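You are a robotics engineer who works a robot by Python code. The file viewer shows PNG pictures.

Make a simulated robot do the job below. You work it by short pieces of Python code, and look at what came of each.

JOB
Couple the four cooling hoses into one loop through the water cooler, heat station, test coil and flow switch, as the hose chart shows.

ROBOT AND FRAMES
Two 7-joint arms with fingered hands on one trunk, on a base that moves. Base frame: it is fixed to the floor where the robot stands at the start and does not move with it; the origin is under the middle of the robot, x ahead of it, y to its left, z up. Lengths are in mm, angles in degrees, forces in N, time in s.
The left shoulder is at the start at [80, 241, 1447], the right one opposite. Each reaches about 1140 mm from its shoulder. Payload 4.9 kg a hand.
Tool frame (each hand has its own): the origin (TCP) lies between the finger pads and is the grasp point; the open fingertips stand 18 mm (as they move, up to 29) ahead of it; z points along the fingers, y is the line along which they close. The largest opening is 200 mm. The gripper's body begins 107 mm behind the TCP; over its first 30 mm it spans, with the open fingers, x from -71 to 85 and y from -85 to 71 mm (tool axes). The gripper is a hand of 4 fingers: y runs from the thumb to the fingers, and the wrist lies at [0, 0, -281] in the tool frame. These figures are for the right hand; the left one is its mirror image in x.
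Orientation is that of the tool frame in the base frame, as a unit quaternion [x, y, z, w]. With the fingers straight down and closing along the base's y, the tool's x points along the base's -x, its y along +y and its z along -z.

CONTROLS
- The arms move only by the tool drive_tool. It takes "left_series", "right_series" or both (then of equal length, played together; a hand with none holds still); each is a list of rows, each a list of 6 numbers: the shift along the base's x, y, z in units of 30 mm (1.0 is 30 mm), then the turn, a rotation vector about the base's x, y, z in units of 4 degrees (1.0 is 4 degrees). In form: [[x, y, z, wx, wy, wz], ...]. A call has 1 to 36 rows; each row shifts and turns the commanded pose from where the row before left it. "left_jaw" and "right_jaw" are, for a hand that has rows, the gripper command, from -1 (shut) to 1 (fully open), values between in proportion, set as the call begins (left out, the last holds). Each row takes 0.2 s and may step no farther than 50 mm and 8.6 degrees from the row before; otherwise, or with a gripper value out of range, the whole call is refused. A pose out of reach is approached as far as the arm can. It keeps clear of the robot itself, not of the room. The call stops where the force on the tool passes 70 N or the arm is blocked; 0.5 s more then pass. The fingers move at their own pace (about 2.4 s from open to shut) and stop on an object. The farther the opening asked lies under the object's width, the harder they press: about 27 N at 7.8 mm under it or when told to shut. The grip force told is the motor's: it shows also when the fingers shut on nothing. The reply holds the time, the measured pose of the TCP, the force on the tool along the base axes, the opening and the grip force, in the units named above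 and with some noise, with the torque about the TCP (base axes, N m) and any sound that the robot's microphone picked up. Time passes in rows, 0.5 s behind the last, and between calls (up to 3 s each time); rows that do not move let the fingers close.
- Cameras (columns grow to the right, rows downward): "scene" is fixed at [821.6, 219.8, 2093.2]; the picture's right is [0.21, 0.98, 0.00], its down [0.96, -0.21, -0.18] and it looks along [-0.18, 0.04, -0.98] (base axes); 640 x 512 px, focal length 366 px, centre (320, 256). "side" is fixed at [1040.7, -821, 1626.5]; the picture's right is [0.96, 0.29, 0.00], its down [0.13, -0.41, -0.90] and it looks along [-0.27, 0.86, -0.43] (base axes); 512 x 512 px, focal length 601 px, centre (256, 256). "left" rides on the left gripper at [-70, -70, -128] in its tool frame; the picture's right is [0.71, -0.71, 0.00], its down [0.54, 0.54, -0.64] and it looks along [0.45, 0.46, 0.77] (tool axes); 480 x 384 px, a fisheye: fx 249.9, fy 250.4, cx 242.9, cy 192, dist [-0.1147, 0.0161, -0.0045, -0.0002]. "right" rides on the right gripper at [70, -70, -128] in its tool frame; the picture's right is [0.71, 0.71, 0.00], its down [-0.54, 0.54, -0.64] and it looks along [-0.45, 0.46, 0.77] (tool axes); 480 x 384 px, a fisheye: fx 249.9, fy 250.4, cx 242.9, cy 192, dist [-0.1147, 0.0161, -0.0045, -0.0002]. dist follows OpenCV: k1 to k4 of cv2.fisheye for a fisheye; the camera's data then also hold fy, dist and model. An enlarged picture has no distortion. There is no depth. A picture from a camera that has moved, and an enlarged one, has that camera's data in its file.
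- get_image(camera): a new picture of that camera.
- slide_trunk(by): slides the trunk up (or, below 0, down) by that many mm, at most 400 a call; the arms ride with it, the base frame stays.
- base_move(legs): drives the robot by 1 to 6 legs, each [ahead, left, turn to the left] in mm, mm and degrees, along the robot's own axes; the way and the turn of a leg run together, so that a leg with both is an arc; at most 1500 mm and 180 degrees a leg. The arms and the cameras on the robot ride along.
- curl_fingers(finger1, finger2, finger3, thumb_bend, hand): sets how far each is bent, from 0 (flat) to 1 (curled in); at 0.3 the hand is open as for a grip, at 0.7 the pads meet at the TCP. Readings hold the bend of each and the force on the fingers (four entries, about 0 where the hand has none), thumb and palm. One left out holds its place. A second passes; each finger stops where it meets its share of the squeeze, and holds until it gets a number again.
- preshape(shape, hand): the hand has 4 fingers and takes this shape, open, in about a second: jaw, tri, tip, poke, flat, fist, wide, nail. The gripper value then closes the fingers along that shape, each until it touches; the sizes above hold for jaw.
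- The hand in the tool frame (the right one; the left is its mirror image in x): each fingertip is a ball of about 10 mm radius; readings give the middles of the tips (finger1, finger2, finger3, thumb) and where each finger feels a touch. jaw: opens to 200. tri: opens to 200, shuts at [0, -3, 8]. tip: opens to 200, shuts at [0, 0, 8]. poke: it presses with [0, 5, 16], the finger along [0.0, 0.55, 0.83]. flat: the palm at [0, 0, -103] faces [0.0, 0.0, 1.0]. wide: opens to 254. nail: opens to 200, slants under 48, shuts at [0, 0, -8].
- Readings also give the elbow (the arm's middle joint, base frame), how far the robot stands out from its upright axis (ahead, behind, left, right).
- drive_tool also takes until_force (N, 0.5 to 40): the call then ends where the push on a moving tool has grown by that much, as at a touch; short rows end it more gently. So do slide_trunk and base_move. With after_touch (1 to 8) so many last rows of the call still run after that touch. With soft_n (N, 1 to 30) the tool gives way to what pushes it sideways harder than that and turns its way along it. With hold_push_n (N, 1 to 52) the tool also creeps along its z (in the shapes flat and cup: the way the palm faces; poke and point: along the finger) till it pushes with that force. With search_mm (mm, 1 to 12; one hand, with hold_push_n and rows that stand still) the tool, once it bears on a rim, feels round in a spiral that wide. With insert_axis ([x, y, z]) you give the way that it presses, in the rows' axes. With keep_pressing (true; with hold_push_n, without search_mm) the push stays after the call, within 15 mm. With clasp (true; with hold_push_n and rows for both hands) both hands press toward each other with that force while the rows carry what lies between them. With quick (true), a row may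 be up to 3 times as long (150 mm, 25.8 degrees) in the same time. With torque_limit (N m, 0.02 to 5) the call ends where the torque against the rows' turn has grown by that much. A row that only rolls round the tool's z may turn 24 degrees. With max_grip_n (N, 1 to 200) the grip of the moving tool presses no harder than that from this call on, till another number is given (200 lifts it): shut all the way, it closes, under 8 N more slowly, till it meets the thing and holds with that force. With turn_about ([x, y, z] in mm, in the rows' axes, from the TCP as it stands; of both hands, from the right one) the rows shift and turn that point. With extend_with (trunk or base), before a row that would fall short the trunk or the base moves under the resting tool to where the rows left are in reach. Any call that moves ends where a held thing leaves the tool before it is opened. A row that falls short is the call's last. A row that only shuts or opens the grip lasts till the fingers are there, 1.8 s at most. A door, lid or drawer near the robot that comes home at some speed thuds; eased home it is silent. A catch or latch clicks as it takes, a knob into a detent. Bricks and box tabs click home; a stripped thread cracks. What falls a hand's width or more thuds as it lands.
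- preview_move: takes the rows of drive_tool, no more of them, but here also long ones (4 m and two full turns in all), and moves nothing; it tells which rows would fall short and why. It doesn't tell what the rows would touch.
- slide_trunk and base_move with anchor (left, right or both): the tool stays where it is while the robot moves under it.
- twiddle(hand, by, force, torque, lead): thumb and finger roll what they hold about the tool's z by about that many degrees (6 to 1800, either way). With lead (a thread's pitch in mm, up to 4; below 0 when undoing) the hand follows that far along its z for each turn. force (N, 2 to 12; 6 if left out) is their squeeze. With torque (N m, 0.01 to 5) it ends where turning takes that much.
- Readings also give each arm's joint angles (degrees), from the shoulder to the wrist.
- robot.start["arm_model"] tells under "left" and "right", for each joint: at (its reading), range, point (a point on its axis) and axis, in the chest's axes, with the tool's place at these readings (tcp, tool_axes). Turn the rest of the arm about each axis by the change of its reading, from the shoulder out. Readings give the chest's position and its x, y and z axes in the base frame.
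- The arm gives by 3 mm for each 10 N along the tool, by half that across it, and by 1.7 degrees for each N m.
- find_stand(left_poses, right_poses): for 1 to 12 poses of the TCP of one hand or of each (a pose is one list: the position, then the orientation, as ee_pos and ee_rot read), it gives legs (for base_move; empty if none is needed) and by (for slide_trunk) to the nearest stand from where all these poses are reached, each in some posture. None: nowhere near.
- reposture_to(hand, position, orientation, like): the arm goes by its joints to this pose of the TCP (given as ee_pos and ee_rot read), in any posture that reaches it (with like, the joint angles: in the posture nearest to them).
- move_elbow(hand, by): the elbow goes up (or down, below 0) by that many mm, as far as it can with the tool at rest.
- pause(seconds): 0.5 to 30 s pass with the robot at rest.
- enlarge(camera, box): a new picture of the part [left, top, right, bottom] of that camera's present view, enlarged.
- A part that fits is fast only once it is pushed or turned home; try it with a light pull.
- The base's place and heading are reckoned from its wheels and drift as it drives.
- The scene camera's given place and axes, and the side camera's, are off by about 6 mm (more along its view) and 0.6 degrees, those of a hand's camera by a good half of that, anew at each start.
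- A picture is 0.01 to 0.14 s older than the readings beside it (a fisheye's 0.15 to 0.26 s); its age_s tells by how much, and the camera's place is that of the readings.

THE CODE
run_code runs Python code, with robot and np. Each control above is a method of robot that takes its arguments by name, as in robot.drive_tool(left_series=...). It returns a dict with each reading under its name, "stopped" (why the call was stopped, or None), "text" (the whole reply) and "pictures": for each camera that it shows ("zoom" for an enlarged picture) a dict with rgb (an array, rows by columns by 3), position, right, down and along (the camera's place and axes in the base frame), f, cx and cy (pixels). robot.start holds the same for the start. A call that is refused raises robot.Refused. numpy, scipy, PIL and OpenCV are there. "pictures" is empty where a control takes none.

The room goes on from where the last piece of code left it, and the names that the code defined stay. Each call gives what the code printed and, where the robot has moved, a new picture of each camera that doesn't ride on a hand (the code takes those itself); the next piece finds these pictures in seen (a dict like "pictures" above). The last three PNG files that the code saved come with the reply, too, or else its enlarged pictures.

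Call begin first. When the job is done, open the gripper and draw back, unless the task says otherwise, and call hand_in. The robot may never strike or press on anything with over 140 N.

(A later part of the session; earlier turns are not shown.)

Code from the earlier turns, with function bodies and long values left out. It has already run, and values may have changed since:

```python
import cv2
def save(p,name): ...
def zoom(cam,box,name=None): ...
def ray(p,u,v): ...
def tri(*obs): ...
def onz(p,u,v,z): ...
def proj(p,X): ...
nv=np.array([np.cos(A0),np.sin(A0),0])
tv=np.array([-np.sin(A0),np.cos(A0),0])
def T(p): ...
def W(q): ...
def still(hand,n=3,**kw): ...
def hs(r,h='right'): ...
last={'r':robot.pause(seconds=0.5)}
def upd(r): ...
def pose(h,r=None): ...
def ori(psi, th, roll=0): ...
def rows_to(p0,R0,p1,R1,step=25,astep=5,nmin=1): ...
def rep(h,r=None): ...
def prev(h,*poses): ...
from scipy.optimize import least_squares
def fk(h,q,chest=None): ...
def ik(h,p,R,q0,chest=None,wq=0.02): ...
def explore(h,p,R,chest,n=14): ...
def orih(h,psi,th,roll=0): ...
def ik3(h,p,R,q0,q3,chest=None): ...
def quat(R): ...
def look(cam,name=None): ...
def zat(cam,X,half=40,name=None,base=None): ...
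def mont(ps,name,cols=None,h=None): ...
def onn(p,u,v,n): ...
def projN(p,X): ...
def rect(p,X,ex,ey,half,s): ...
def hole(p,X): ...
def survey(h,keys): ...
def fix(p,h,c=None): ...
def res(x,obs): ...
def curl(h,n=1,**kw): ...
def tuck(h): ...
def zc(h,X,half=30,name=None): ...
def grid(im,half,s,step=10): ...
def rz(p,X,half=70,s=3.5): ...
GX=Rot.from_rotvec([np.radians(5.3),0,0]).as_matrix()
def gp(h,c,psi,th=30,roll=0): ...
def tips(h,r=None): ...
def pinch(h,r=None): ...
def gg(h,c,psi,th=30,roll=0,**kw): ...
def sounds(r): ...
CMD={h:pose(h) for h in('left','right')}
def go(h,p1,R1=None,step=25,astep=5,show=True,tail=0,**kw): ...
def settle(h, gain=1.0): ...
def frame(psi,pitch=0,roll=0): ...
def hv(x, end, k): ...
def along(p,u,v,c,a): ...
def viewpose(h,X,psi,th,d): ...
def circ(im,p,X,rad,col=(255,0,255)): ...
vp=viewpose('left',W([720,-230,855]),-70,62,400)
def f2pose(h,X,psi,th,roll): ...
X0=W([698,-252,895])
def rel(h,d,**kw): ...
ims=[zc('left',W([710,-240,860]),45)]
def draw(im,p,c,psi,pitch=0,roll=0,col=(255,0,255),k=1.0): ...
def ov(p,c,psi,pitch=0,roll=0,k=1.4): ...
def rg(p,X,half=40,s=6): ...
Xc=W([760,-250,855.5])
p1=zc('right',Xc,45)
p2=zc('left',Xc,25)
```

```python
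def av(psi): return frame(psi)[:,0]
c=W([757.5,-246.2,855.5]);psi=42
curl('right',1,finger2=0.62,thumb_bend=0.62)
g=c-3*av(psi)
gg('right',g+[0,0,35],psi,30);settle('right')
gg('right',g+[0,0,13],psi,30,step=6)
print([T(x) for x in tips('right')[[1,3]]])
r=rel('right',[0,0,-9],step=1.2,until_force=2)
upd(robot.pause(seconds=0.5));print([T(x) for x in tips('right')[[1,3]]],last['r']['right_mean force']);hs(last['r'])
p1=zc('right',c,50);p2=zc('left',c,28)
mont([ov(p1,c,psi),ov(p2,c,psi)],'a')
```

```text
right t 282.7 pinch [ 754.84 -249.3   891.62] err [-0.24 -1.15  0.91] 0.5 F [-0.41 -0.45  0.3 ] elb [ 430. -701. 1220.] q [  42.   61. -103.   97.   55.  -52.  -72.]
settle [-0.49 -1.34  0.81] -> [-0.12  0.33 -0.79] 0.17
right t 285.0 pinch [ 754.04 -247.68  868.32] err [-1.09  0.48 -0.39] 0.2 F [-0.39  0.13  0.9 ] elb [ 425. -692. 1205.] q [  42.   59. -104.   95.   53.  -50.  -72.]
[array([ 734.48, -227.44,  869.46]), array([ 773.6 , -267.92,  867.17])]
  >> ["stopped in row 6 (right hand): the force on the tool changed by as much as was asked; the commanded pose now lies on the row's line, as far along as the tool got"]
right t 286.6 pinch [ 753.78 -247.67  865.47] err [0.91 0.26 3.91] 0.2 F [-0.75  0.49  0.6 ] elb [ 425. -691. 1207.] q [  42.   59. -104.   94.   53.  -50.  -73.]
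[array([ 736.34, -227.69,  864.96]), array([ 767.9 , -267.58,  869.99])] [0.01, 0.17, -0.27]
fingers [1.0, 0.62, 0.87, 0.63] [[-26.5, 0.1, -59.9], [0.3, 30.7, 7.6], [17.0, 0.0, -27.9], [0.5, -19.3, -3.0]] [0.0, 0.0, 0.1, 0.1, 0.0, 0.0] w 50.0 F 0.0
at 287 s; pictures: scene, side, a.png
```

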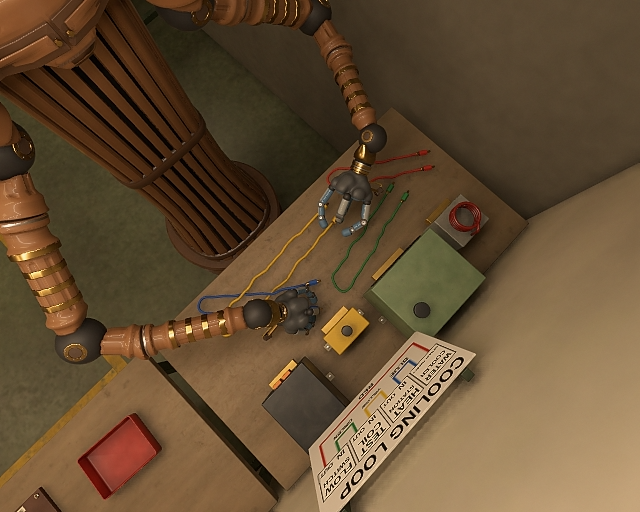

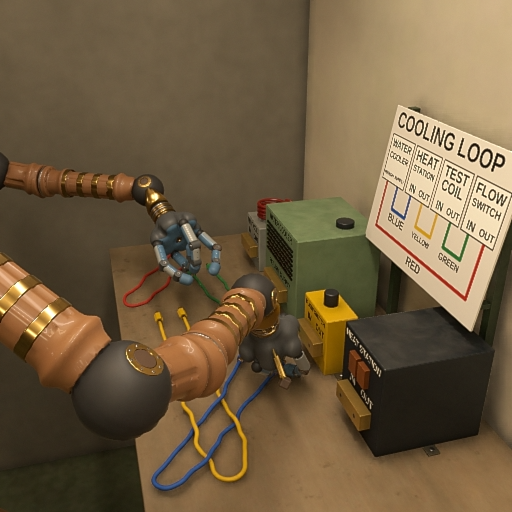

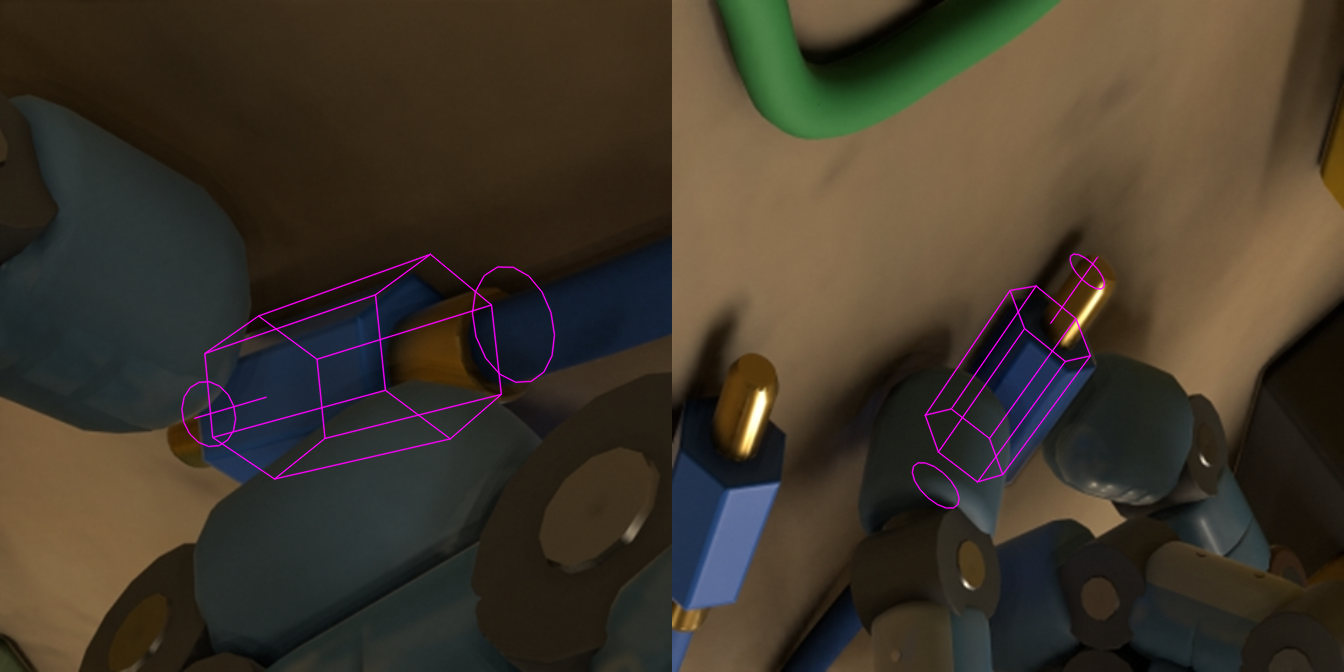

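```python
c=c+2*av(psi)+[0,0,1];g=c-3*av(psi);g[2]=867
gg('right',g,psi,30,-3,step=3)
curl('right',1,thumb_bend=0.55);curl('right',1,thumb_bend=0.64,finger2=0.63);upd(robot.pause(seconds=0.5));hs(last['r'])
print([T(x) for x in tips('right')[[1,3]]])
dz=864.8-min(tips('right')[1][2],tips('right')[3][2]-1.5)
rel('right',[0,0,dz],step=1);print([T(x) for x in tips('right')[[1,3]]])
r=curl('right',1,thumb_bend=0.72,finger2=0.72);hs(r);print(r['text'])
r=upd(robot.pause(seconds=1));hs(r);print([T(x) for x in tips('right')[[1,3]]],r['right_mean force'])
p1=zc('right',c,50);p2=zc('left',c,28)
mont([ov(p1,c,psi),ov(p2,c,psi)],'a')
```

```text
right t 287.8 pinch [ 753.2  -244.35  870.67] err [ 1.19  1.85 -1.24] 0.3 F [ 0.68  0.87 -0.2 ] elb [ 428. -687. 1203.] q [  41.   59. -104.   95.   49.  -51.  -70.]
fingers [1.0, 0.63, 0.87, 0.65] [[-26.5, 0.1, -59.9], [0.2, 27.1, 8.0], [17.0, 0.0, -27.9], [-0.6, -13.9, -4.3]] [0.1, 0.0, 0.1, 0.1, 0.1, 0.1] w 47.7 F 0.0
[array([ 740.86, -227.33,  865.18]), array([ 765.96, -260.64,  874.86])]
right t 291.5 pinch [ 751.1  -243.79  870.7 ] err [-0.81  2.08 -0.66] 0.4 F [-0.3  -0.28  0.4 ] elb [ 427. -691. 1206.] q [  41.   59. -104.   96.   49.  -51.  -70.]
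[array([ 738.94, -226.8 ,  865.58]), array([ 763.25, -260.77,  875.83])]
fingers [1.0, 0.62, 0.87, 0.76] [[-26.5, 0.1, -59.9], [-2.1, 24.8, 13.8], [17.0, 0.0, -27.9], [0.5, 0.4, 0.3]] [0.0, 6.3, 0.0, 0.0, 5.8, 0.0] w 50.1 F 6.8
t: 292.8
left_ee_pos: [542.6, 330.5, 989.8]
left_ee_rot: [0.813, -0.271, 0.49, 0.163]
left_ft_force: [0.2, -0.4, 0.1]
left_mean force: [-0.06, -0.01, 0.01]
left_ft_torque: [0.01, -0.01, -0.05]
left_gripper_width: 60.2
left_finger_force: 0.0
left_shape: fingers
left_bend: [1.0, 0.6, 0.87, 0.61]
left_finger forces: [0.0, 0.1, 0.0, 0.0, 0.1, 0.0]
left_fingertips: [[26.0, -0.3, -59.6], [-0.7, 34.8, 7.9], [-17.6, -0.1, -27.9], [-0.3, -30.2, 5.1]]
left_joint angles: [92.1, 52.3, -108.3, 109.7, 102.7, -49.7, -156.4]
left_elbow: [-66.0, 389.7, 1164.5]
right_ee_pos: [770.0, 203.2, 876.3]
right_ee_rot: [-0.602, 0.754, 0.175, 0.194]
right_ft_force: [-1.2, -0.2, 8.6]
right_mean force: [0.48, -0.65, 4.23]
right_ft_torque: [0.09, 0.07, -0.01]
right_gripper_width: 50.1
right_finger_force: 6.8
right_shape: fingers
right_bend: [1.0, 0.62, 0.87, 0.76]
right_finger forces: [0.0, 6.3, 0.0, 0.0, 5.8, 0.0]
right_fingertips: [[-26.5, 0.1, -59.9], [-2.1, 24.8, 13.8], [17.0, 0.0, -27.9], [0.5, 0.4, 0.3]]
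right_touch: [-, [0.8, 17.9, 16.3], -, [5.4, 3.7, 11.6]]
right_joint angles: [41.2, 58.9, -104.4, 95.8, 48.8, -51.4, -70.2]
right_elbow: [734.1, -344.2, 1208.2]
trunk travel left (down, up): [-465.0, 375.0]
robot x, y, heading: [157.2, -164.7, 32.2]
stands out: [749.0, 300.0, 681.0, 540.0]
chest position: [162.7, -159.8, 1447.1]
chest axes: [[0.8468, 0.5319, -0.0029], [-0.5319, 0.8468, -0.001], [0.0019, 0.0023, 1.0]]
stops so far: 1
fingers [1.0, 0.62, 0.87, 0.75] [[-26.5, 0.1, -59.9], [-1.0, 25.0, 15.1], [17.0, 0.0, -27.9], [0.1, 3.9, -3.9]] [0.0, 6.1, 0.0, 0.0, 13.9, 0.1] w 47.2 F 10.1
[array([ 746.38, -227.21,  864.03]), array([ 753.95, -249.92,  879.32])] [-0.03, 0.38, 6.5]
at 294 s; pictures: scene, side, a.png
```

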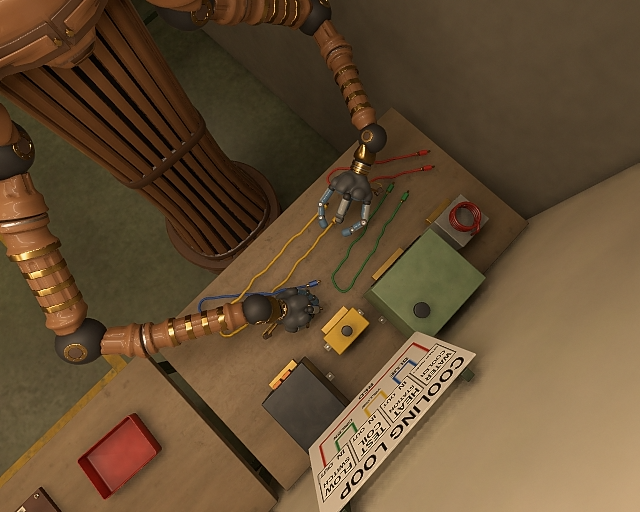

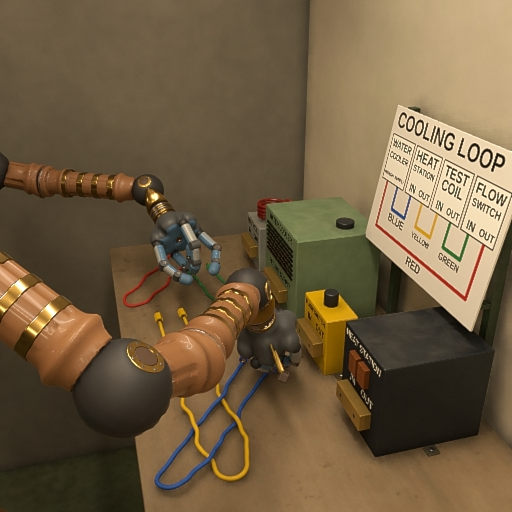

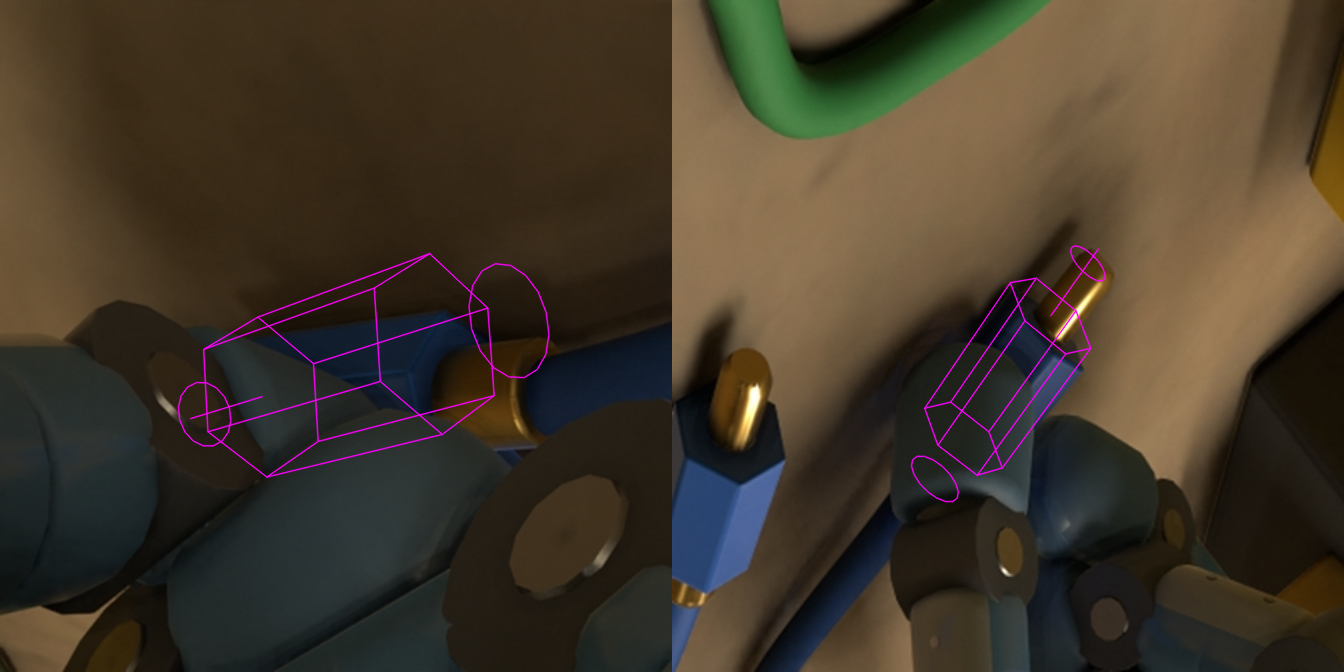

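```python
curl('right',1,thumb_bend=0.6,finger2=0.61)
rel('right',[0,0,25],step=8)
for i in range(3):
    r=upd(robot.pause(seconds=0.5));print(r['right_fingertips'][3],r['right_fingertips'][1])
for b in[0.5,0.45,0.55,0.62]:
    curl('right',1,thumb_bend=b);r=upd(robot.pause(seconds=0.5));print(b,r['right_fingertips'][3],r['right_fingertips'][1])
p1=zc('right',c,50);p2=zc('left',c,28)
mont([ov(p1,c,psi),ov(p2,c,psi)],'a')
```

```text
right t 296.4 pinch [ 758.04 -245.06  892.15] err [0.8  2.34 0.34] 0.3 F [-1.13 -0.46 -0.3 ] elb [ 433. -697. 1216.] q [  42.   60. -103.   98.   49.  -54.  -69.]
[0.2, -29.3, 4.9] [-0.3, 32.7, 8.1]
[0.2, -29.3, 4.9] [-0.3, 32.7, 8.1]
[0.2, -29.3, 4.9] [-0.3, 32.7, 8.1]
0.5 [0.3, -54.1, 6.4] [-0.3, 32.7, 8.1]
0.45 [-0.5, -72.2, 7.9] [-0.3, 32.7, 8.1]
0.55 [-0.4, -42.1, 4.3] [-0.3, 32.7, 8.1]
0.62 [-0.2, -25.9, 5.3] [-0.3, 32.7, 8.1]
at 304 s; pictures: scene, side, a.png
```

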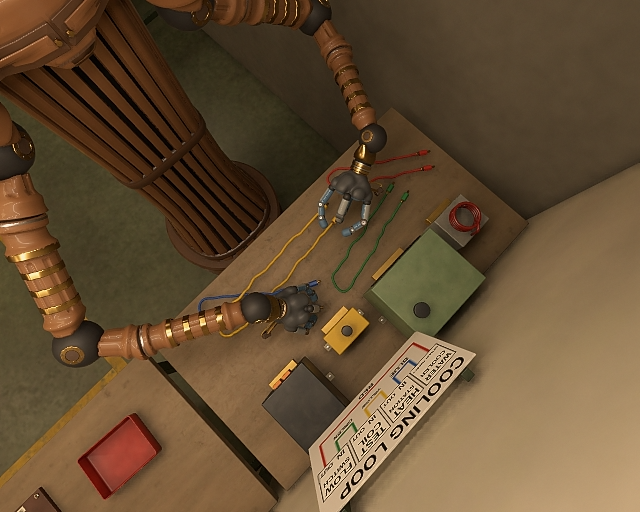

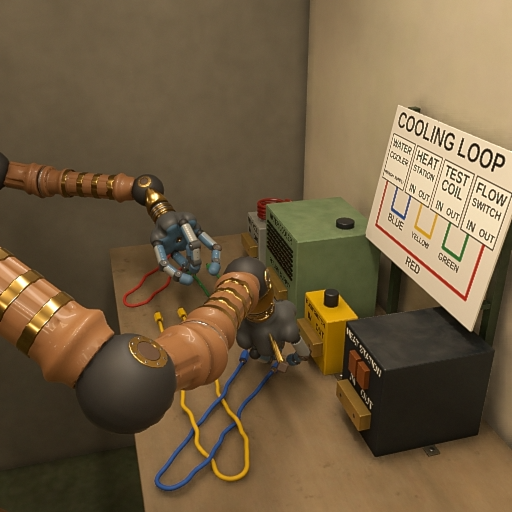

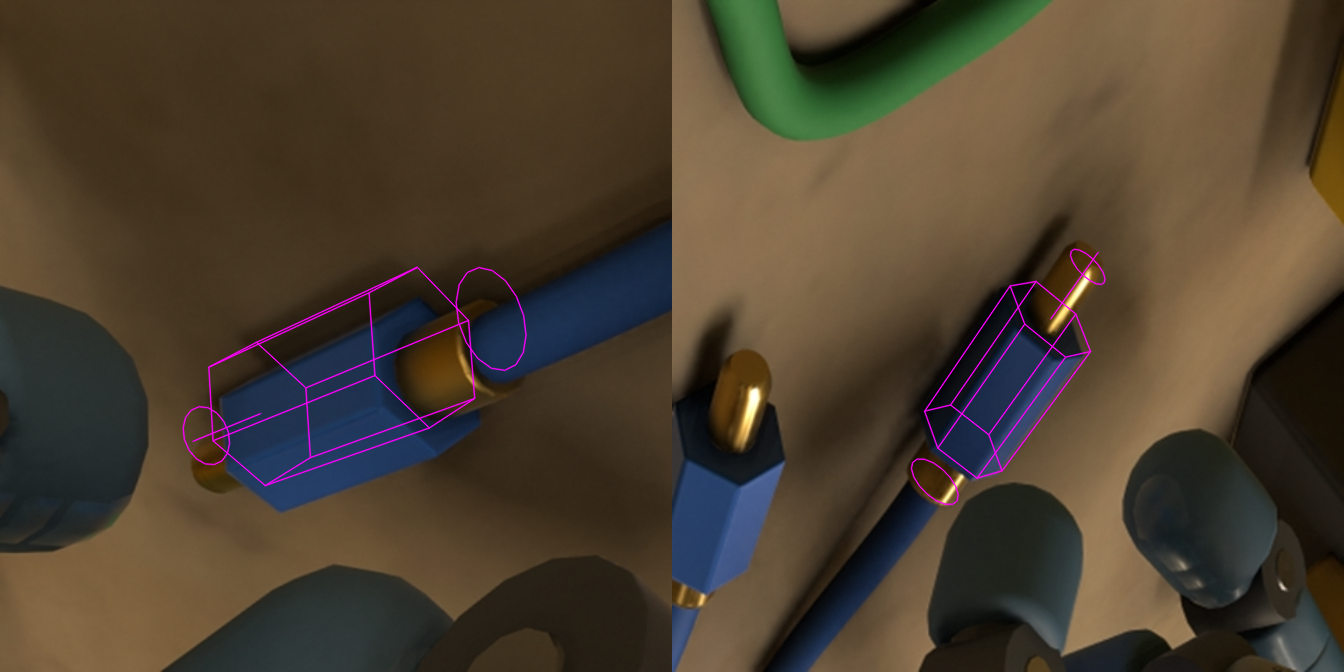

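```python
def fitpick(picks,c0,psi0,pitch0=0,zfix=None,k=1.4):
    # picks: (picture,u,v,s) with s the place along the plug axis
    def f(x):
        F=frame(x[3],x[4]);out=[]
        for p,u,v,s_ in picks:
            o,d=ray(p,u/k,v/k);e=x[:3]+F[:,0]*s_-o;out+=list(e-d*(e@d))
        out+=list((x[:3]-c0)*0.02)+[(x[3]-psi0)*0.02,(x[4]-pitch0)*0.02]
        if zfix is not None: out+=[(x[2]-zfix)*2,x[4]*0.5]
        return np.array(out)
    s=least_squares(f,np.r_[c0,psi0,pitch0]);print('fit',T(s.x[:3]),s.x[3:],'res',np.abs(s.fun[:3*len(picks)]).max().round(2))
    return s.x[:3],s.x[3],s.x[4]
c,psi,pt=fitpick([(p1,494,350,-24),(p1,218,464,24),(p2,1080-672,259,24),(p2,932-672,479,-24)],c,psi)
def down(h,g,psi,z2=864.0,zt=865.5,th=30,roll=-2.5):
    gg(h,[g[0],g[1],885],psi,th,roll,step=10,show=False);settle(h,0.7)
    gg(h,[g[0],g[1],869],psi,th,roll,step=4,show=False,tail=1)
    for i in range(4):
        t=tips(h);dz=max(z2-t[1][2],zt-t[3][2]);e=np.array(g)-pinch(h)
        print('  tips z',t[1][2].round(1),t[3][2].round(1),'off',T(e)[:2])
        if -0.5<dz<1.0:break
        go(h,CMD[h][0]+np.array([e[0]*0.4,e[1]*0.4,dz*(0.75 if dz<-1.5 else 1)]),step=1,show=False,tail=1)
curl('right',1,finger2=0.62)
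down('right',c-3*av(psi),psi);hs(last['r'])
r=curl('right',1,thumb_bend=0.72,finger2=0.72);hs(r);print(r.get('right_touch'))
r=upd(robot.pause(seconds=1));hs(r);print([T(x) for x in tips('right')[[1,3]]],r['right_mean force'],r.get('right_touch'))
p1=zc('right',c,50);p2=zc('left',c,28)
mont([ov(p1,c,psi),ov(p2,c,psi)],'a')
```

```text
fit [ 758.12 -239.98  856.93] [42.76 -0.27] res 0.5
settle [1.66 1.39 0.39] -> [ 1.28 -1.58 -0.41] 0.14
  tips z 869.2 869.9 off [-0.28  0.45]
  tips z 866.2 866.9 off [0.5  0.54]
  tips z 864.1 864.9 off [ 1.44 -0.55]
fingers [1.0, 0.62, 0.87, 0.63] [[-26.5, 0.1, -59.9], [0.2, 30.4, 8.3], [17.0, 0.0, -27.9], [-0.2, -25.9, 5.3]] [0.0, 0.1, 0.0, 0.0, 0.0, 0.0] w 59.5 F 0.1
fingers [1.0, 0.61, 0.87, 0.78] [[-26.5, 0.1, -59.9], [0.0, 27.3, 14.3], [17.0, 0.0, -27.9], [0.3, -0.4, 2.1]] [0.0, 15.7, 0.0, 0.1, 8.8, 0.0] w 52.5 F 12.1
[None, [3.4, 22.1, 18.9], None, [-0.4, 3.1, 13.3]]
fingers [1.0, 0.62, 0.87, 0.72] [[-26.5, 0.1, -59.9], [-0.8, 24.3, 14.1], [17.0, 0.0, -27.9], [-0.1, -4.2, 2.3]] [0.1, 14.8, 0.0, 0.0, 7.5, 0.0] w 52.0 F 10.5
[array([ 741.53, -223.94,  862.36]), array([ 757.41, -248.91,  871.09])] [-1.11, -1.62, 6.41] [None, [2.8, 21.6, 21.3], None, [0.3, 0.3, 11.3]]
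at 312 s; pictures: scene, side, a.png
```

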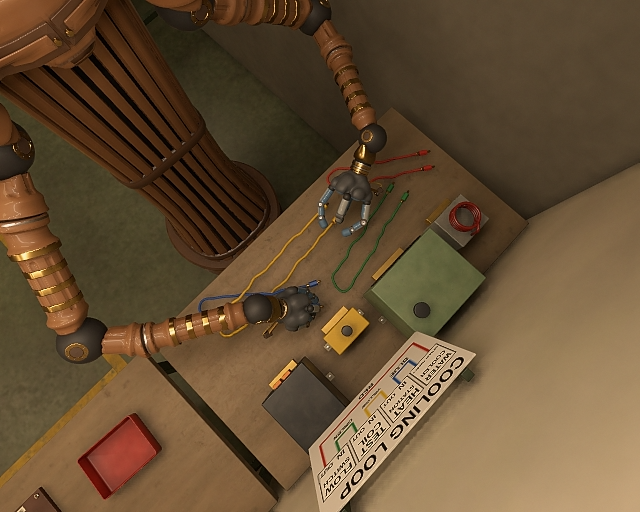

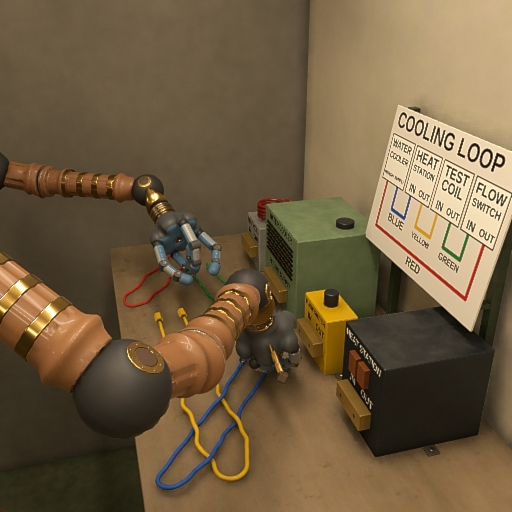

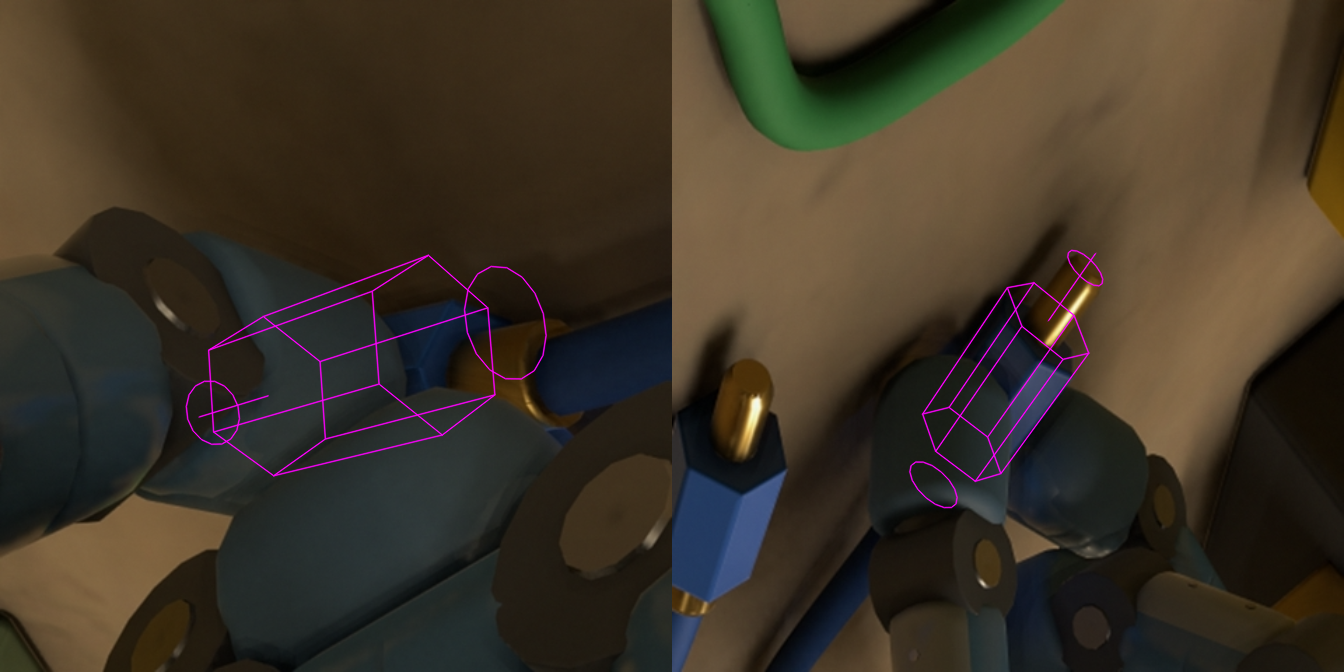

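```python
rel('right',[0,0,15],step=2);r=upd(robot.pause(seconds=1));hs(r);print(r.get('right_touch'),r['right_mean force'])
p1=zc('right',c,50);p2=zc('left',c+[0,0,10],28)
mont([ov(p1,c+[0,0,15],psi),ov(p2,c+[0,0,15],psi)],'a')
```

```text
right t 314.2 pinch [ 741.94 -231.33  879.51] err [-1.93 -0.54 -0.54] 0.4 F [-0.47 -0.17  0.  ] elb [ 432. -691. 1209.] q [  41.   59. -104.   97.   50.  -53.  -70.]
fingers [1.0, 0.59, 0.87, 0.77] [[-26.5, 0.1, -59.9], [-0.1, 29.5, 16.9], [17.0, 0.0, -27.9], [-0.8, 4.7, -5.2]] [0.0, 6.9, 0.0, 0.0, 8.1, 0.1] w 45.9 F 7.6
[None, [1.2, 24.1, 15.3], None, [4.0, 9.6, 2.0]] [0.61, -0.47, -0.17]
at 315 s; pictures: scene, side, a.png
```

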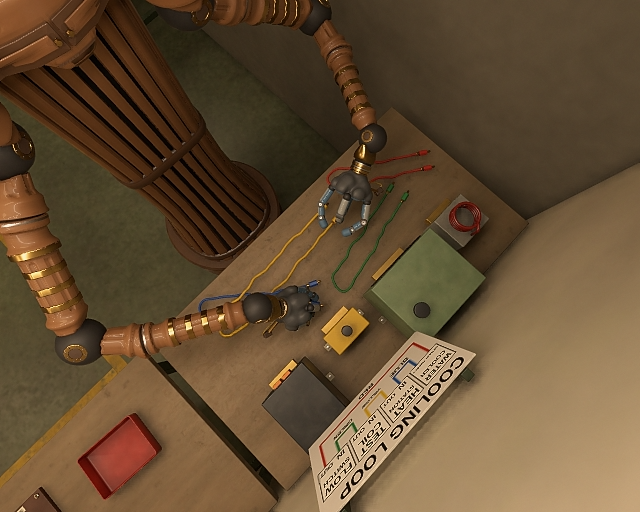

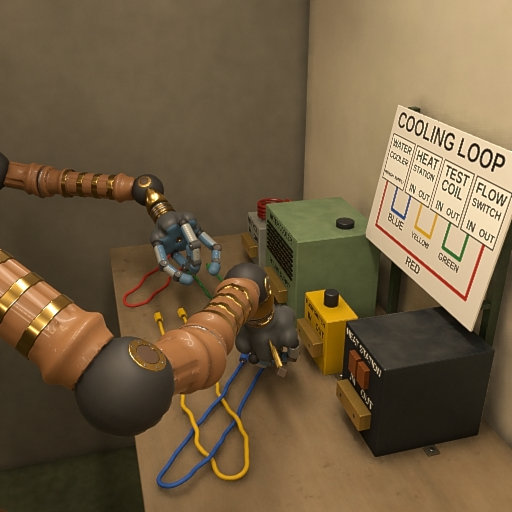

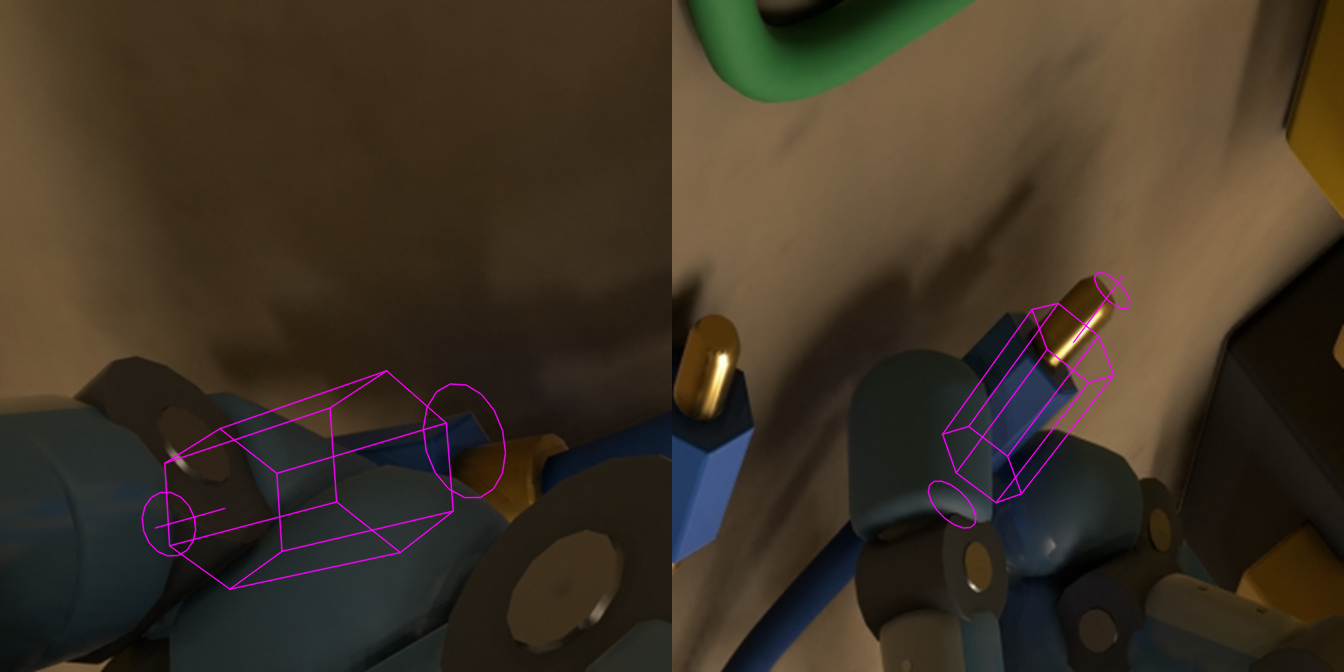

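```python
for i in range(3):
    r=upd(robot.pause(seconds=0.5));print(r['right_fingertips'][1],r['right_fingertips'][3],r['right_finger forces'])
for kw in [dict(finger2=0.8),dict(finger2=0.9),dict(finger2=0.9)]:
    curl('right',1,**kw);r=upd(robot.pause(seconds=0.5));print(kw,r['right_bend'],r['right_fingertips'][1],r['right_fingertips'][3],r['right_finger forces'])
p1=zc('right',c,50);p2=zc('left',c+[0,0,10],28)
mont([ov(p1,c+[0,0,15],psi),ov(p2,c+[0,0,15],psi)],'a')
```

```text
[-0.3, 31.2, 16.2] [-0.8, 4.7, -5.2] [0.0, 6.8, 0.0, 0.1, 8.5, 0.0]
[0.2, 30.8, 17.6] [-0.8, 4.7, -5.2] [0.0, 5.7, 0.1, 0.0, 8.5, 0.1]
[0.2, 30.8, 17.6] [-0.8, 4.7, -5.2] [0.0, 6.9, 0.0, 0.0, 8.1, 0.0]
{'finger2': 0.8} [1.0, 0.66, 0.87, 0.72] [-0.3, 14.8, 10.6] [0.0, -2.2, 1.7] [0.0, 0.1, 0.0, 0.0, 0.1, 0.0]
{'finger2': 0.9} [1.0, 0.7, 0.87, 0.71] [0.1, 9.7, 8.7] [0.5, -3.9, 2.3] [0.1, 0.0, 0.0, 0.1, 0.0, 0.0]
{'finger2': 0.9} [1.0, 0.7, 0.87, 0.71] [0.5, 9.5, 8.3] [0.5, -3.9, 2.3] [0.0, 0.1, 0.0, 0.0, 0.0, 0.0]
at 321 s; pictures: scene, side, a.png
```

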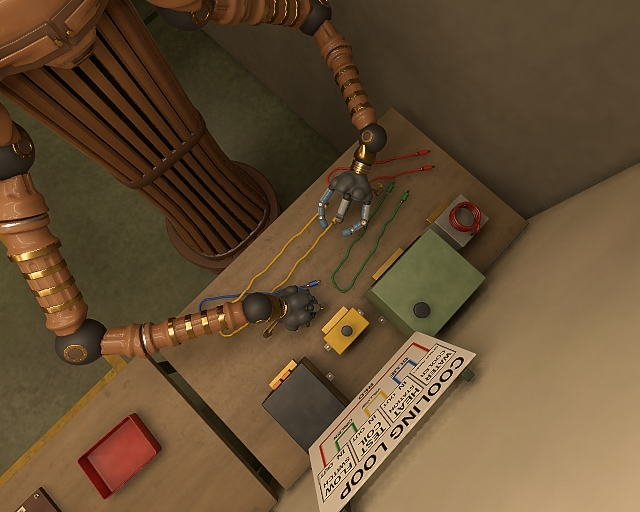

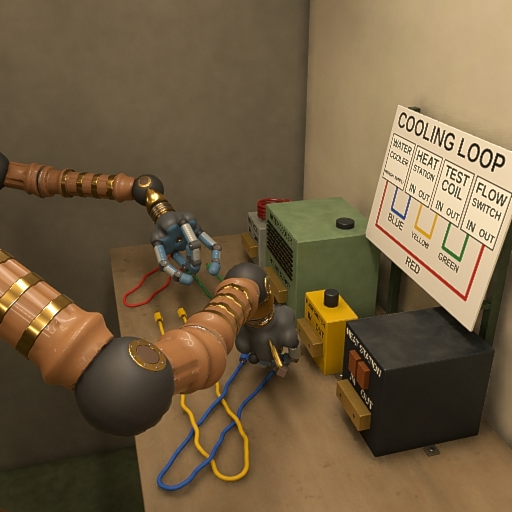

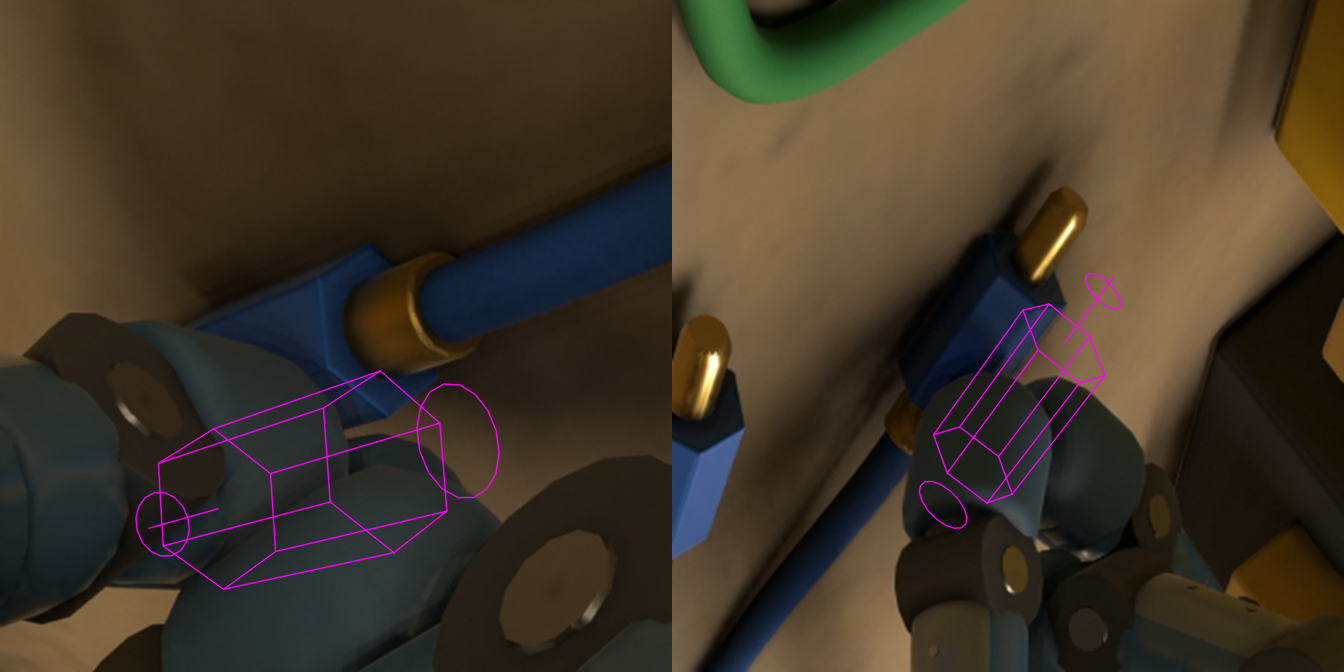

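```python
curl('right',1,finger2=0.6,thumb_bend=0.55)
gg('right',W([700,-300,980]),42,30)
curl('right',2,finger2=0.5,thumb_bend=0.45)
curl('right',3,finger3=0.5);curl('right',3,finger1=0.5);hs(last['r'])
for b in[0.7,0.8,0.9,1.0]:
    curl('right',1,thumb_bend=b);r=upd(robot.pause(seconds=1));print(b,r['right_fingertips'][3])
curl('right',3,finger2=1.0);r=upd(robot.pause(seconds=1));hs(r)
curl('right',1,finger1=0.62,finger3=0.62);r=upd(robot.pause(seconds=1));hs(r)
def orih(h,psi,th,roll=0):
    # plug along tool +y, pinch along tool x
    R=ori(psi,th,roll);return np.stack([R[:,1],-R[:,0],R[:,2]],1)
PP=np.array([0,0,8.3]);GX=np.eye(3)
def pinch(h,r=None):
    t=tips(h,r);return (t[0]+t[2])/2
gg('right',W([700,-300,940]),42,30)
upd(robot.pause(seconds=0.5))
mont([look('right'),zc('left',pinch('right')+[0,0,20],50)],'a')
```

```text
right t 324.2 pinch [ 703.16 -305.28  981.01] err [-1.3  -0.29  1.41] 0.5 F [ 0.33  0.5  -1.  ] elb [ 390. -771. 1256.] q [  54.   66. -103.  115.   56.  -59.  -68.]
fingers [0.5, 0.5, 0.5, 0.45] [[59.9, -0.1, 8.1], [0.1, 58.9, 7.9], [-60.4, -0.1, 7.6], [0.5, -72.2, 8.5]] [0.0, 0.0, 0.0, 0.0, 0.0, 0.1] w 78.6 F 0.1
0.7 [-0.5, -9.7, 7.2]
0.8 [-0.3, 12.8, -10.8]
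0.9 [-0.6, 26.1, -29.3]
1.0 [-0.3, 34.1, -48.9]
fingers [0.5, 0.85, 0.5, 1.0] [[59.9, -0.1, 8.1], [-0.1, -4.8, -30.5], [-60.4, -0.1, 7.6], [0.2, 34.5, -53.8]] [0.0, 0.1, 0.0, 0.1, 0.0, 0.0] w 77.9 F 0.1
fingers [0.62, 0.87, 0.62, 1.0] [[29.0, -0.4, 8.3], [-0.3, -6.8, -32.1], [-30.9, -0.1, 8.2], [0.5, 35.2, -55.5]] [0.1, 0.0, 0.0, 0.0, 0.0, 0.0] w 63.3 F 0.0
right t 353.3 pinch [ 699.18 -299.53  940.15] err [-1.16  1.31  0.21] 0.6 F [-0.28 -0.06 -0.1 ] elb [ 298. -675. 1092.] q [ 58.  38. -91. 114.  36. -79.   6.]
at 354 s; pictures: scene, side, a.png
```

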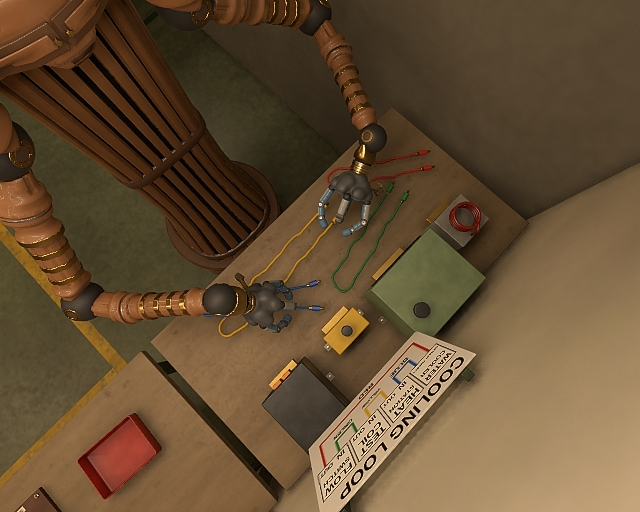

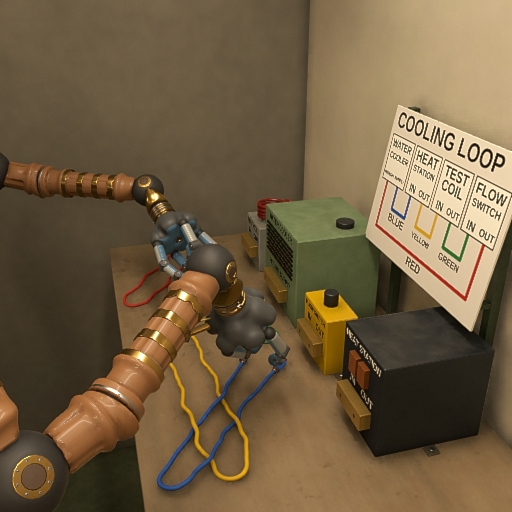

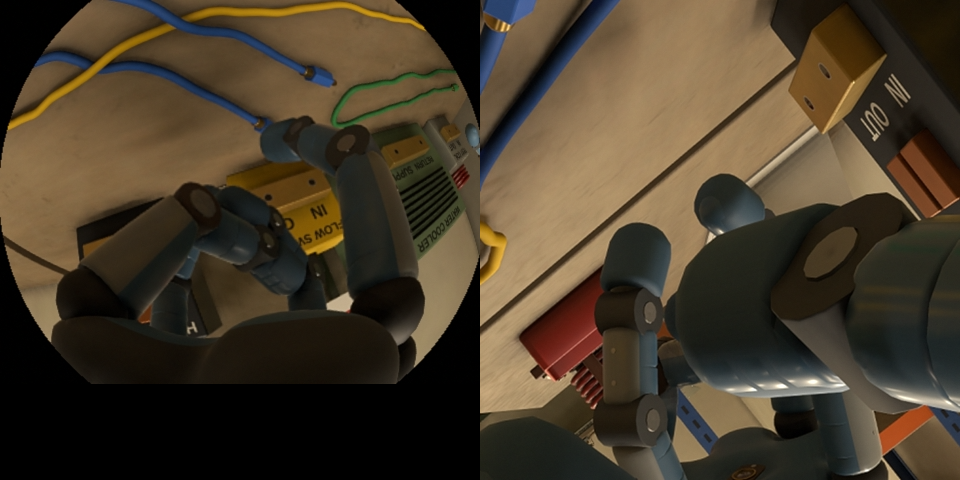

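```python
gg('right',W([745,-255,895]),42,30);upd(robot.pause(seconds=0.7))
c=W([760,-243,856.5])
p1=zc('right',c,50);p2=zc('left',c,28)
mont([ov(p1,c,psi),ov(p2,c,psi)],'a')
```

```text
right t 355.1 pinch [ 746.59 -255.88  895.62] err [1.3  0.01 0.71] 0.7 F [ 0.   -0.36 -0.1 ] elb [ 340. -639. 1094.] q [ 46.  38. -86. 102.  35. -73.   6.]
at 356 s; pictures: scene, side, a.png
```

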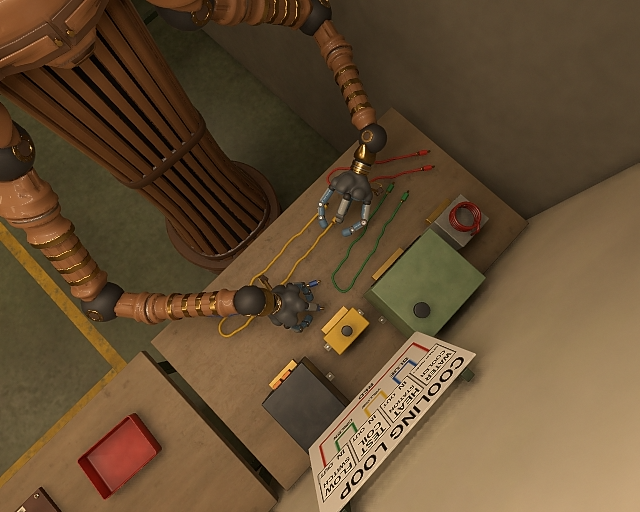

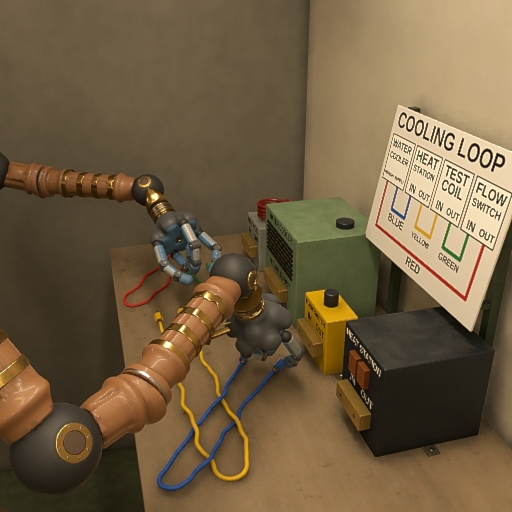

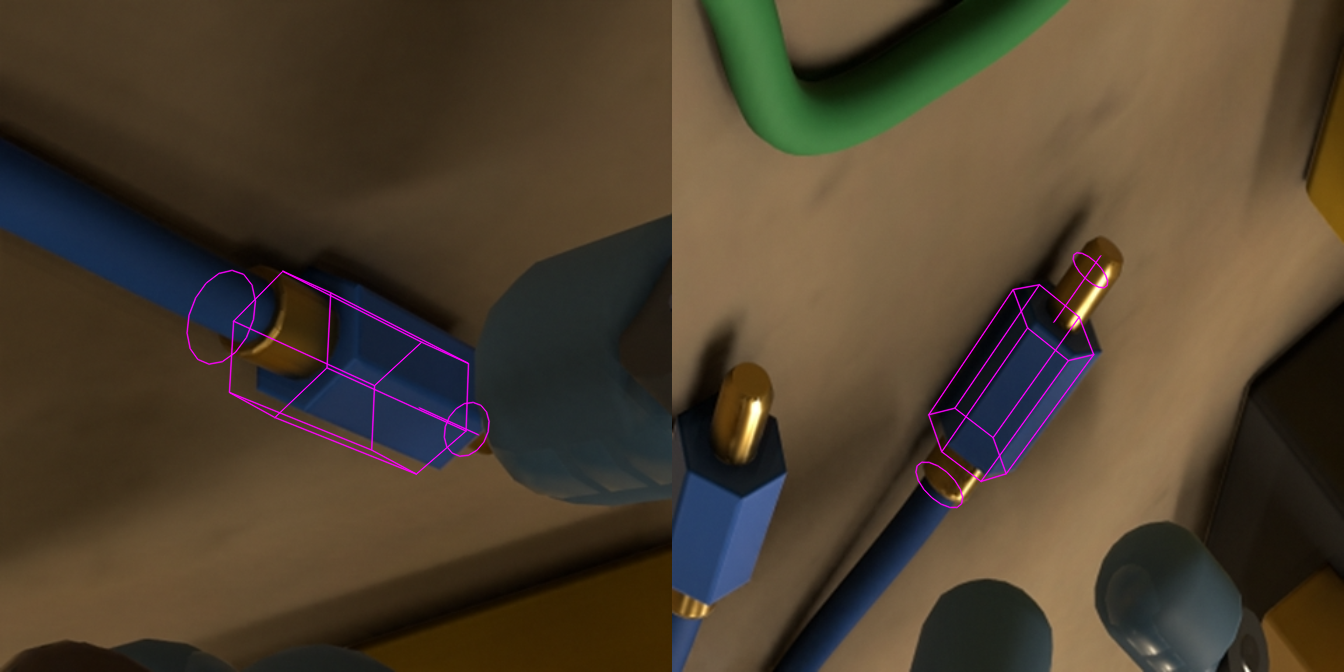

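```python
c,psi,pt=fitpick([(p1,247,310,-24),(p1,484,428,24),(p2,1102-672,257,24),(p2,946-672,479,-24)],c,psi,zfix=856.5)
def down(h,g,psi,zt=864.3,th=30,roll=0):
    gg(h,[g[0],g[1],885],psi,th,roll,step=10,show=False);settle(h,0.6)
    gg(h,[g[0],g[1],869],psi,th,roll,step=4,show=False,tail=1)
    for i in range(5):
        t=tips(h);dz=zt-min(t[0][2],t[2][2]);e=np.array(g)-pinch(h)
        print('  tips z',t[0][2].round(1),t[2][2].round(1),'off',T(e)[:2])
        if -0.6<dz<0.9:break
        go(h,CMD[h][0]+np.array([e[0]*0.4,e[1]*0.4,dz*(0.75 if dz<-1.5 else 1)]),step=1,show=False,tail=1)
def ps_(h):
    r=last['r'];print(h,'bend',r[h+'_bend'],'tips',r[h+'_fingertips'][0],r[h+'_fingertips'][2],'F',r[h+'_finger forces'][:3],'touch',r.get(h+'_touch'),'ext',T(r.get(h+'_mean force',r[h+'_ft_force'])))
down('right',c-3*av(psi),psi);ps_('right')
curl('right',1,finger1=0.645,finger3=0.645);ps_('right')
curl('right',1,finger1=0.72,finger3=0.72);ps_('right')
upd(robot.pause(seconds=1));ps_('right')
rel('right',[0,0,12],step=2);upd(robot.pause(seconds=1));ps_('right')
p1=zc('right',c,50);p2=zc('left',c+[0,0,10],28)
mont([ov(p1,c+[0,0,12],psi),ov(p2,c+[0,0,12],psi)],'a')
```

```text
fit [ 761.5  -239.66  856.68] [41.6   0.01] res 1.02
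settle [-0.75  1.38 -1.29] -> [ 0.42 -1.77  1.51] 0.34
  tips z 869.8 870.3 off [-0.44  2.67]
  tips z 865.9 866.4 off [0.87 0.27]
  tips z 866.1 866.6 off [ 2.49 -0.54]
  tips z 864.6 865.1 off [-0.24  0.4 ]
right bend [0.62, 0.87, 0.62, 1.0] tips [29.0, -0.4, 8.3] [-30.6, -0.2, 8.1] F [0.0, 0.0, 0.0] touch None ext [-0.29  0.66 -0.6 ]
right bend [0.64, 0.87, 0.64, 1.0] tips [25.0, 0.8, 8.3] [-25.3, -0.1, 8.1] F [0.0, 0.1, 0.1] touch None ext [0.46 0.12 0.01]
right bend [0.67, 0.87, 0.67, 1.0] tips [14.0, -0.4, 9.8] [-15.3, -0.2, 10.2] F [6.4, 0.1, 6.6] touch [[7.4, -2.2, 13.7], None, [-7.7, -2.4, 12.9], None] ext [-0.29  0.01  1.27]
right bend [0.67, 0.87, 0.67, 1.0] tips [14.0, -0.4, 9.8] [-14.1, -0.6, 10.5] F [6.3, 0.1, 6.4] touch [[8.1, -2.5, 13.4], None, [-7.9, -1.7, 13.3], None] ext [-0.61 -0.3   2.89]
right t 367.2 pinch [ 759.54 -241.38  874.1 ] err [-0.91 -0.6   1.57] 0.3 F [-0.45  0.41 -0.2 ] elb [ 350. -623. 1094.] q [ 42.  38. -85.  98.  34. -70.   6.]
right bend [0.68, 0.87, 0.67, 1.0] tips [13.9, -0.8, 9.5] [-14.0, -1.0, 10.2] F [4.8, 0.0, 4.8] touch [[6.5, -2.1, 12.7], None, [-7.6, -2.0, 12.7], None] ext [-0.1   0.33 -0.19]
at 368 s; pictures: scene, side, a.png
```

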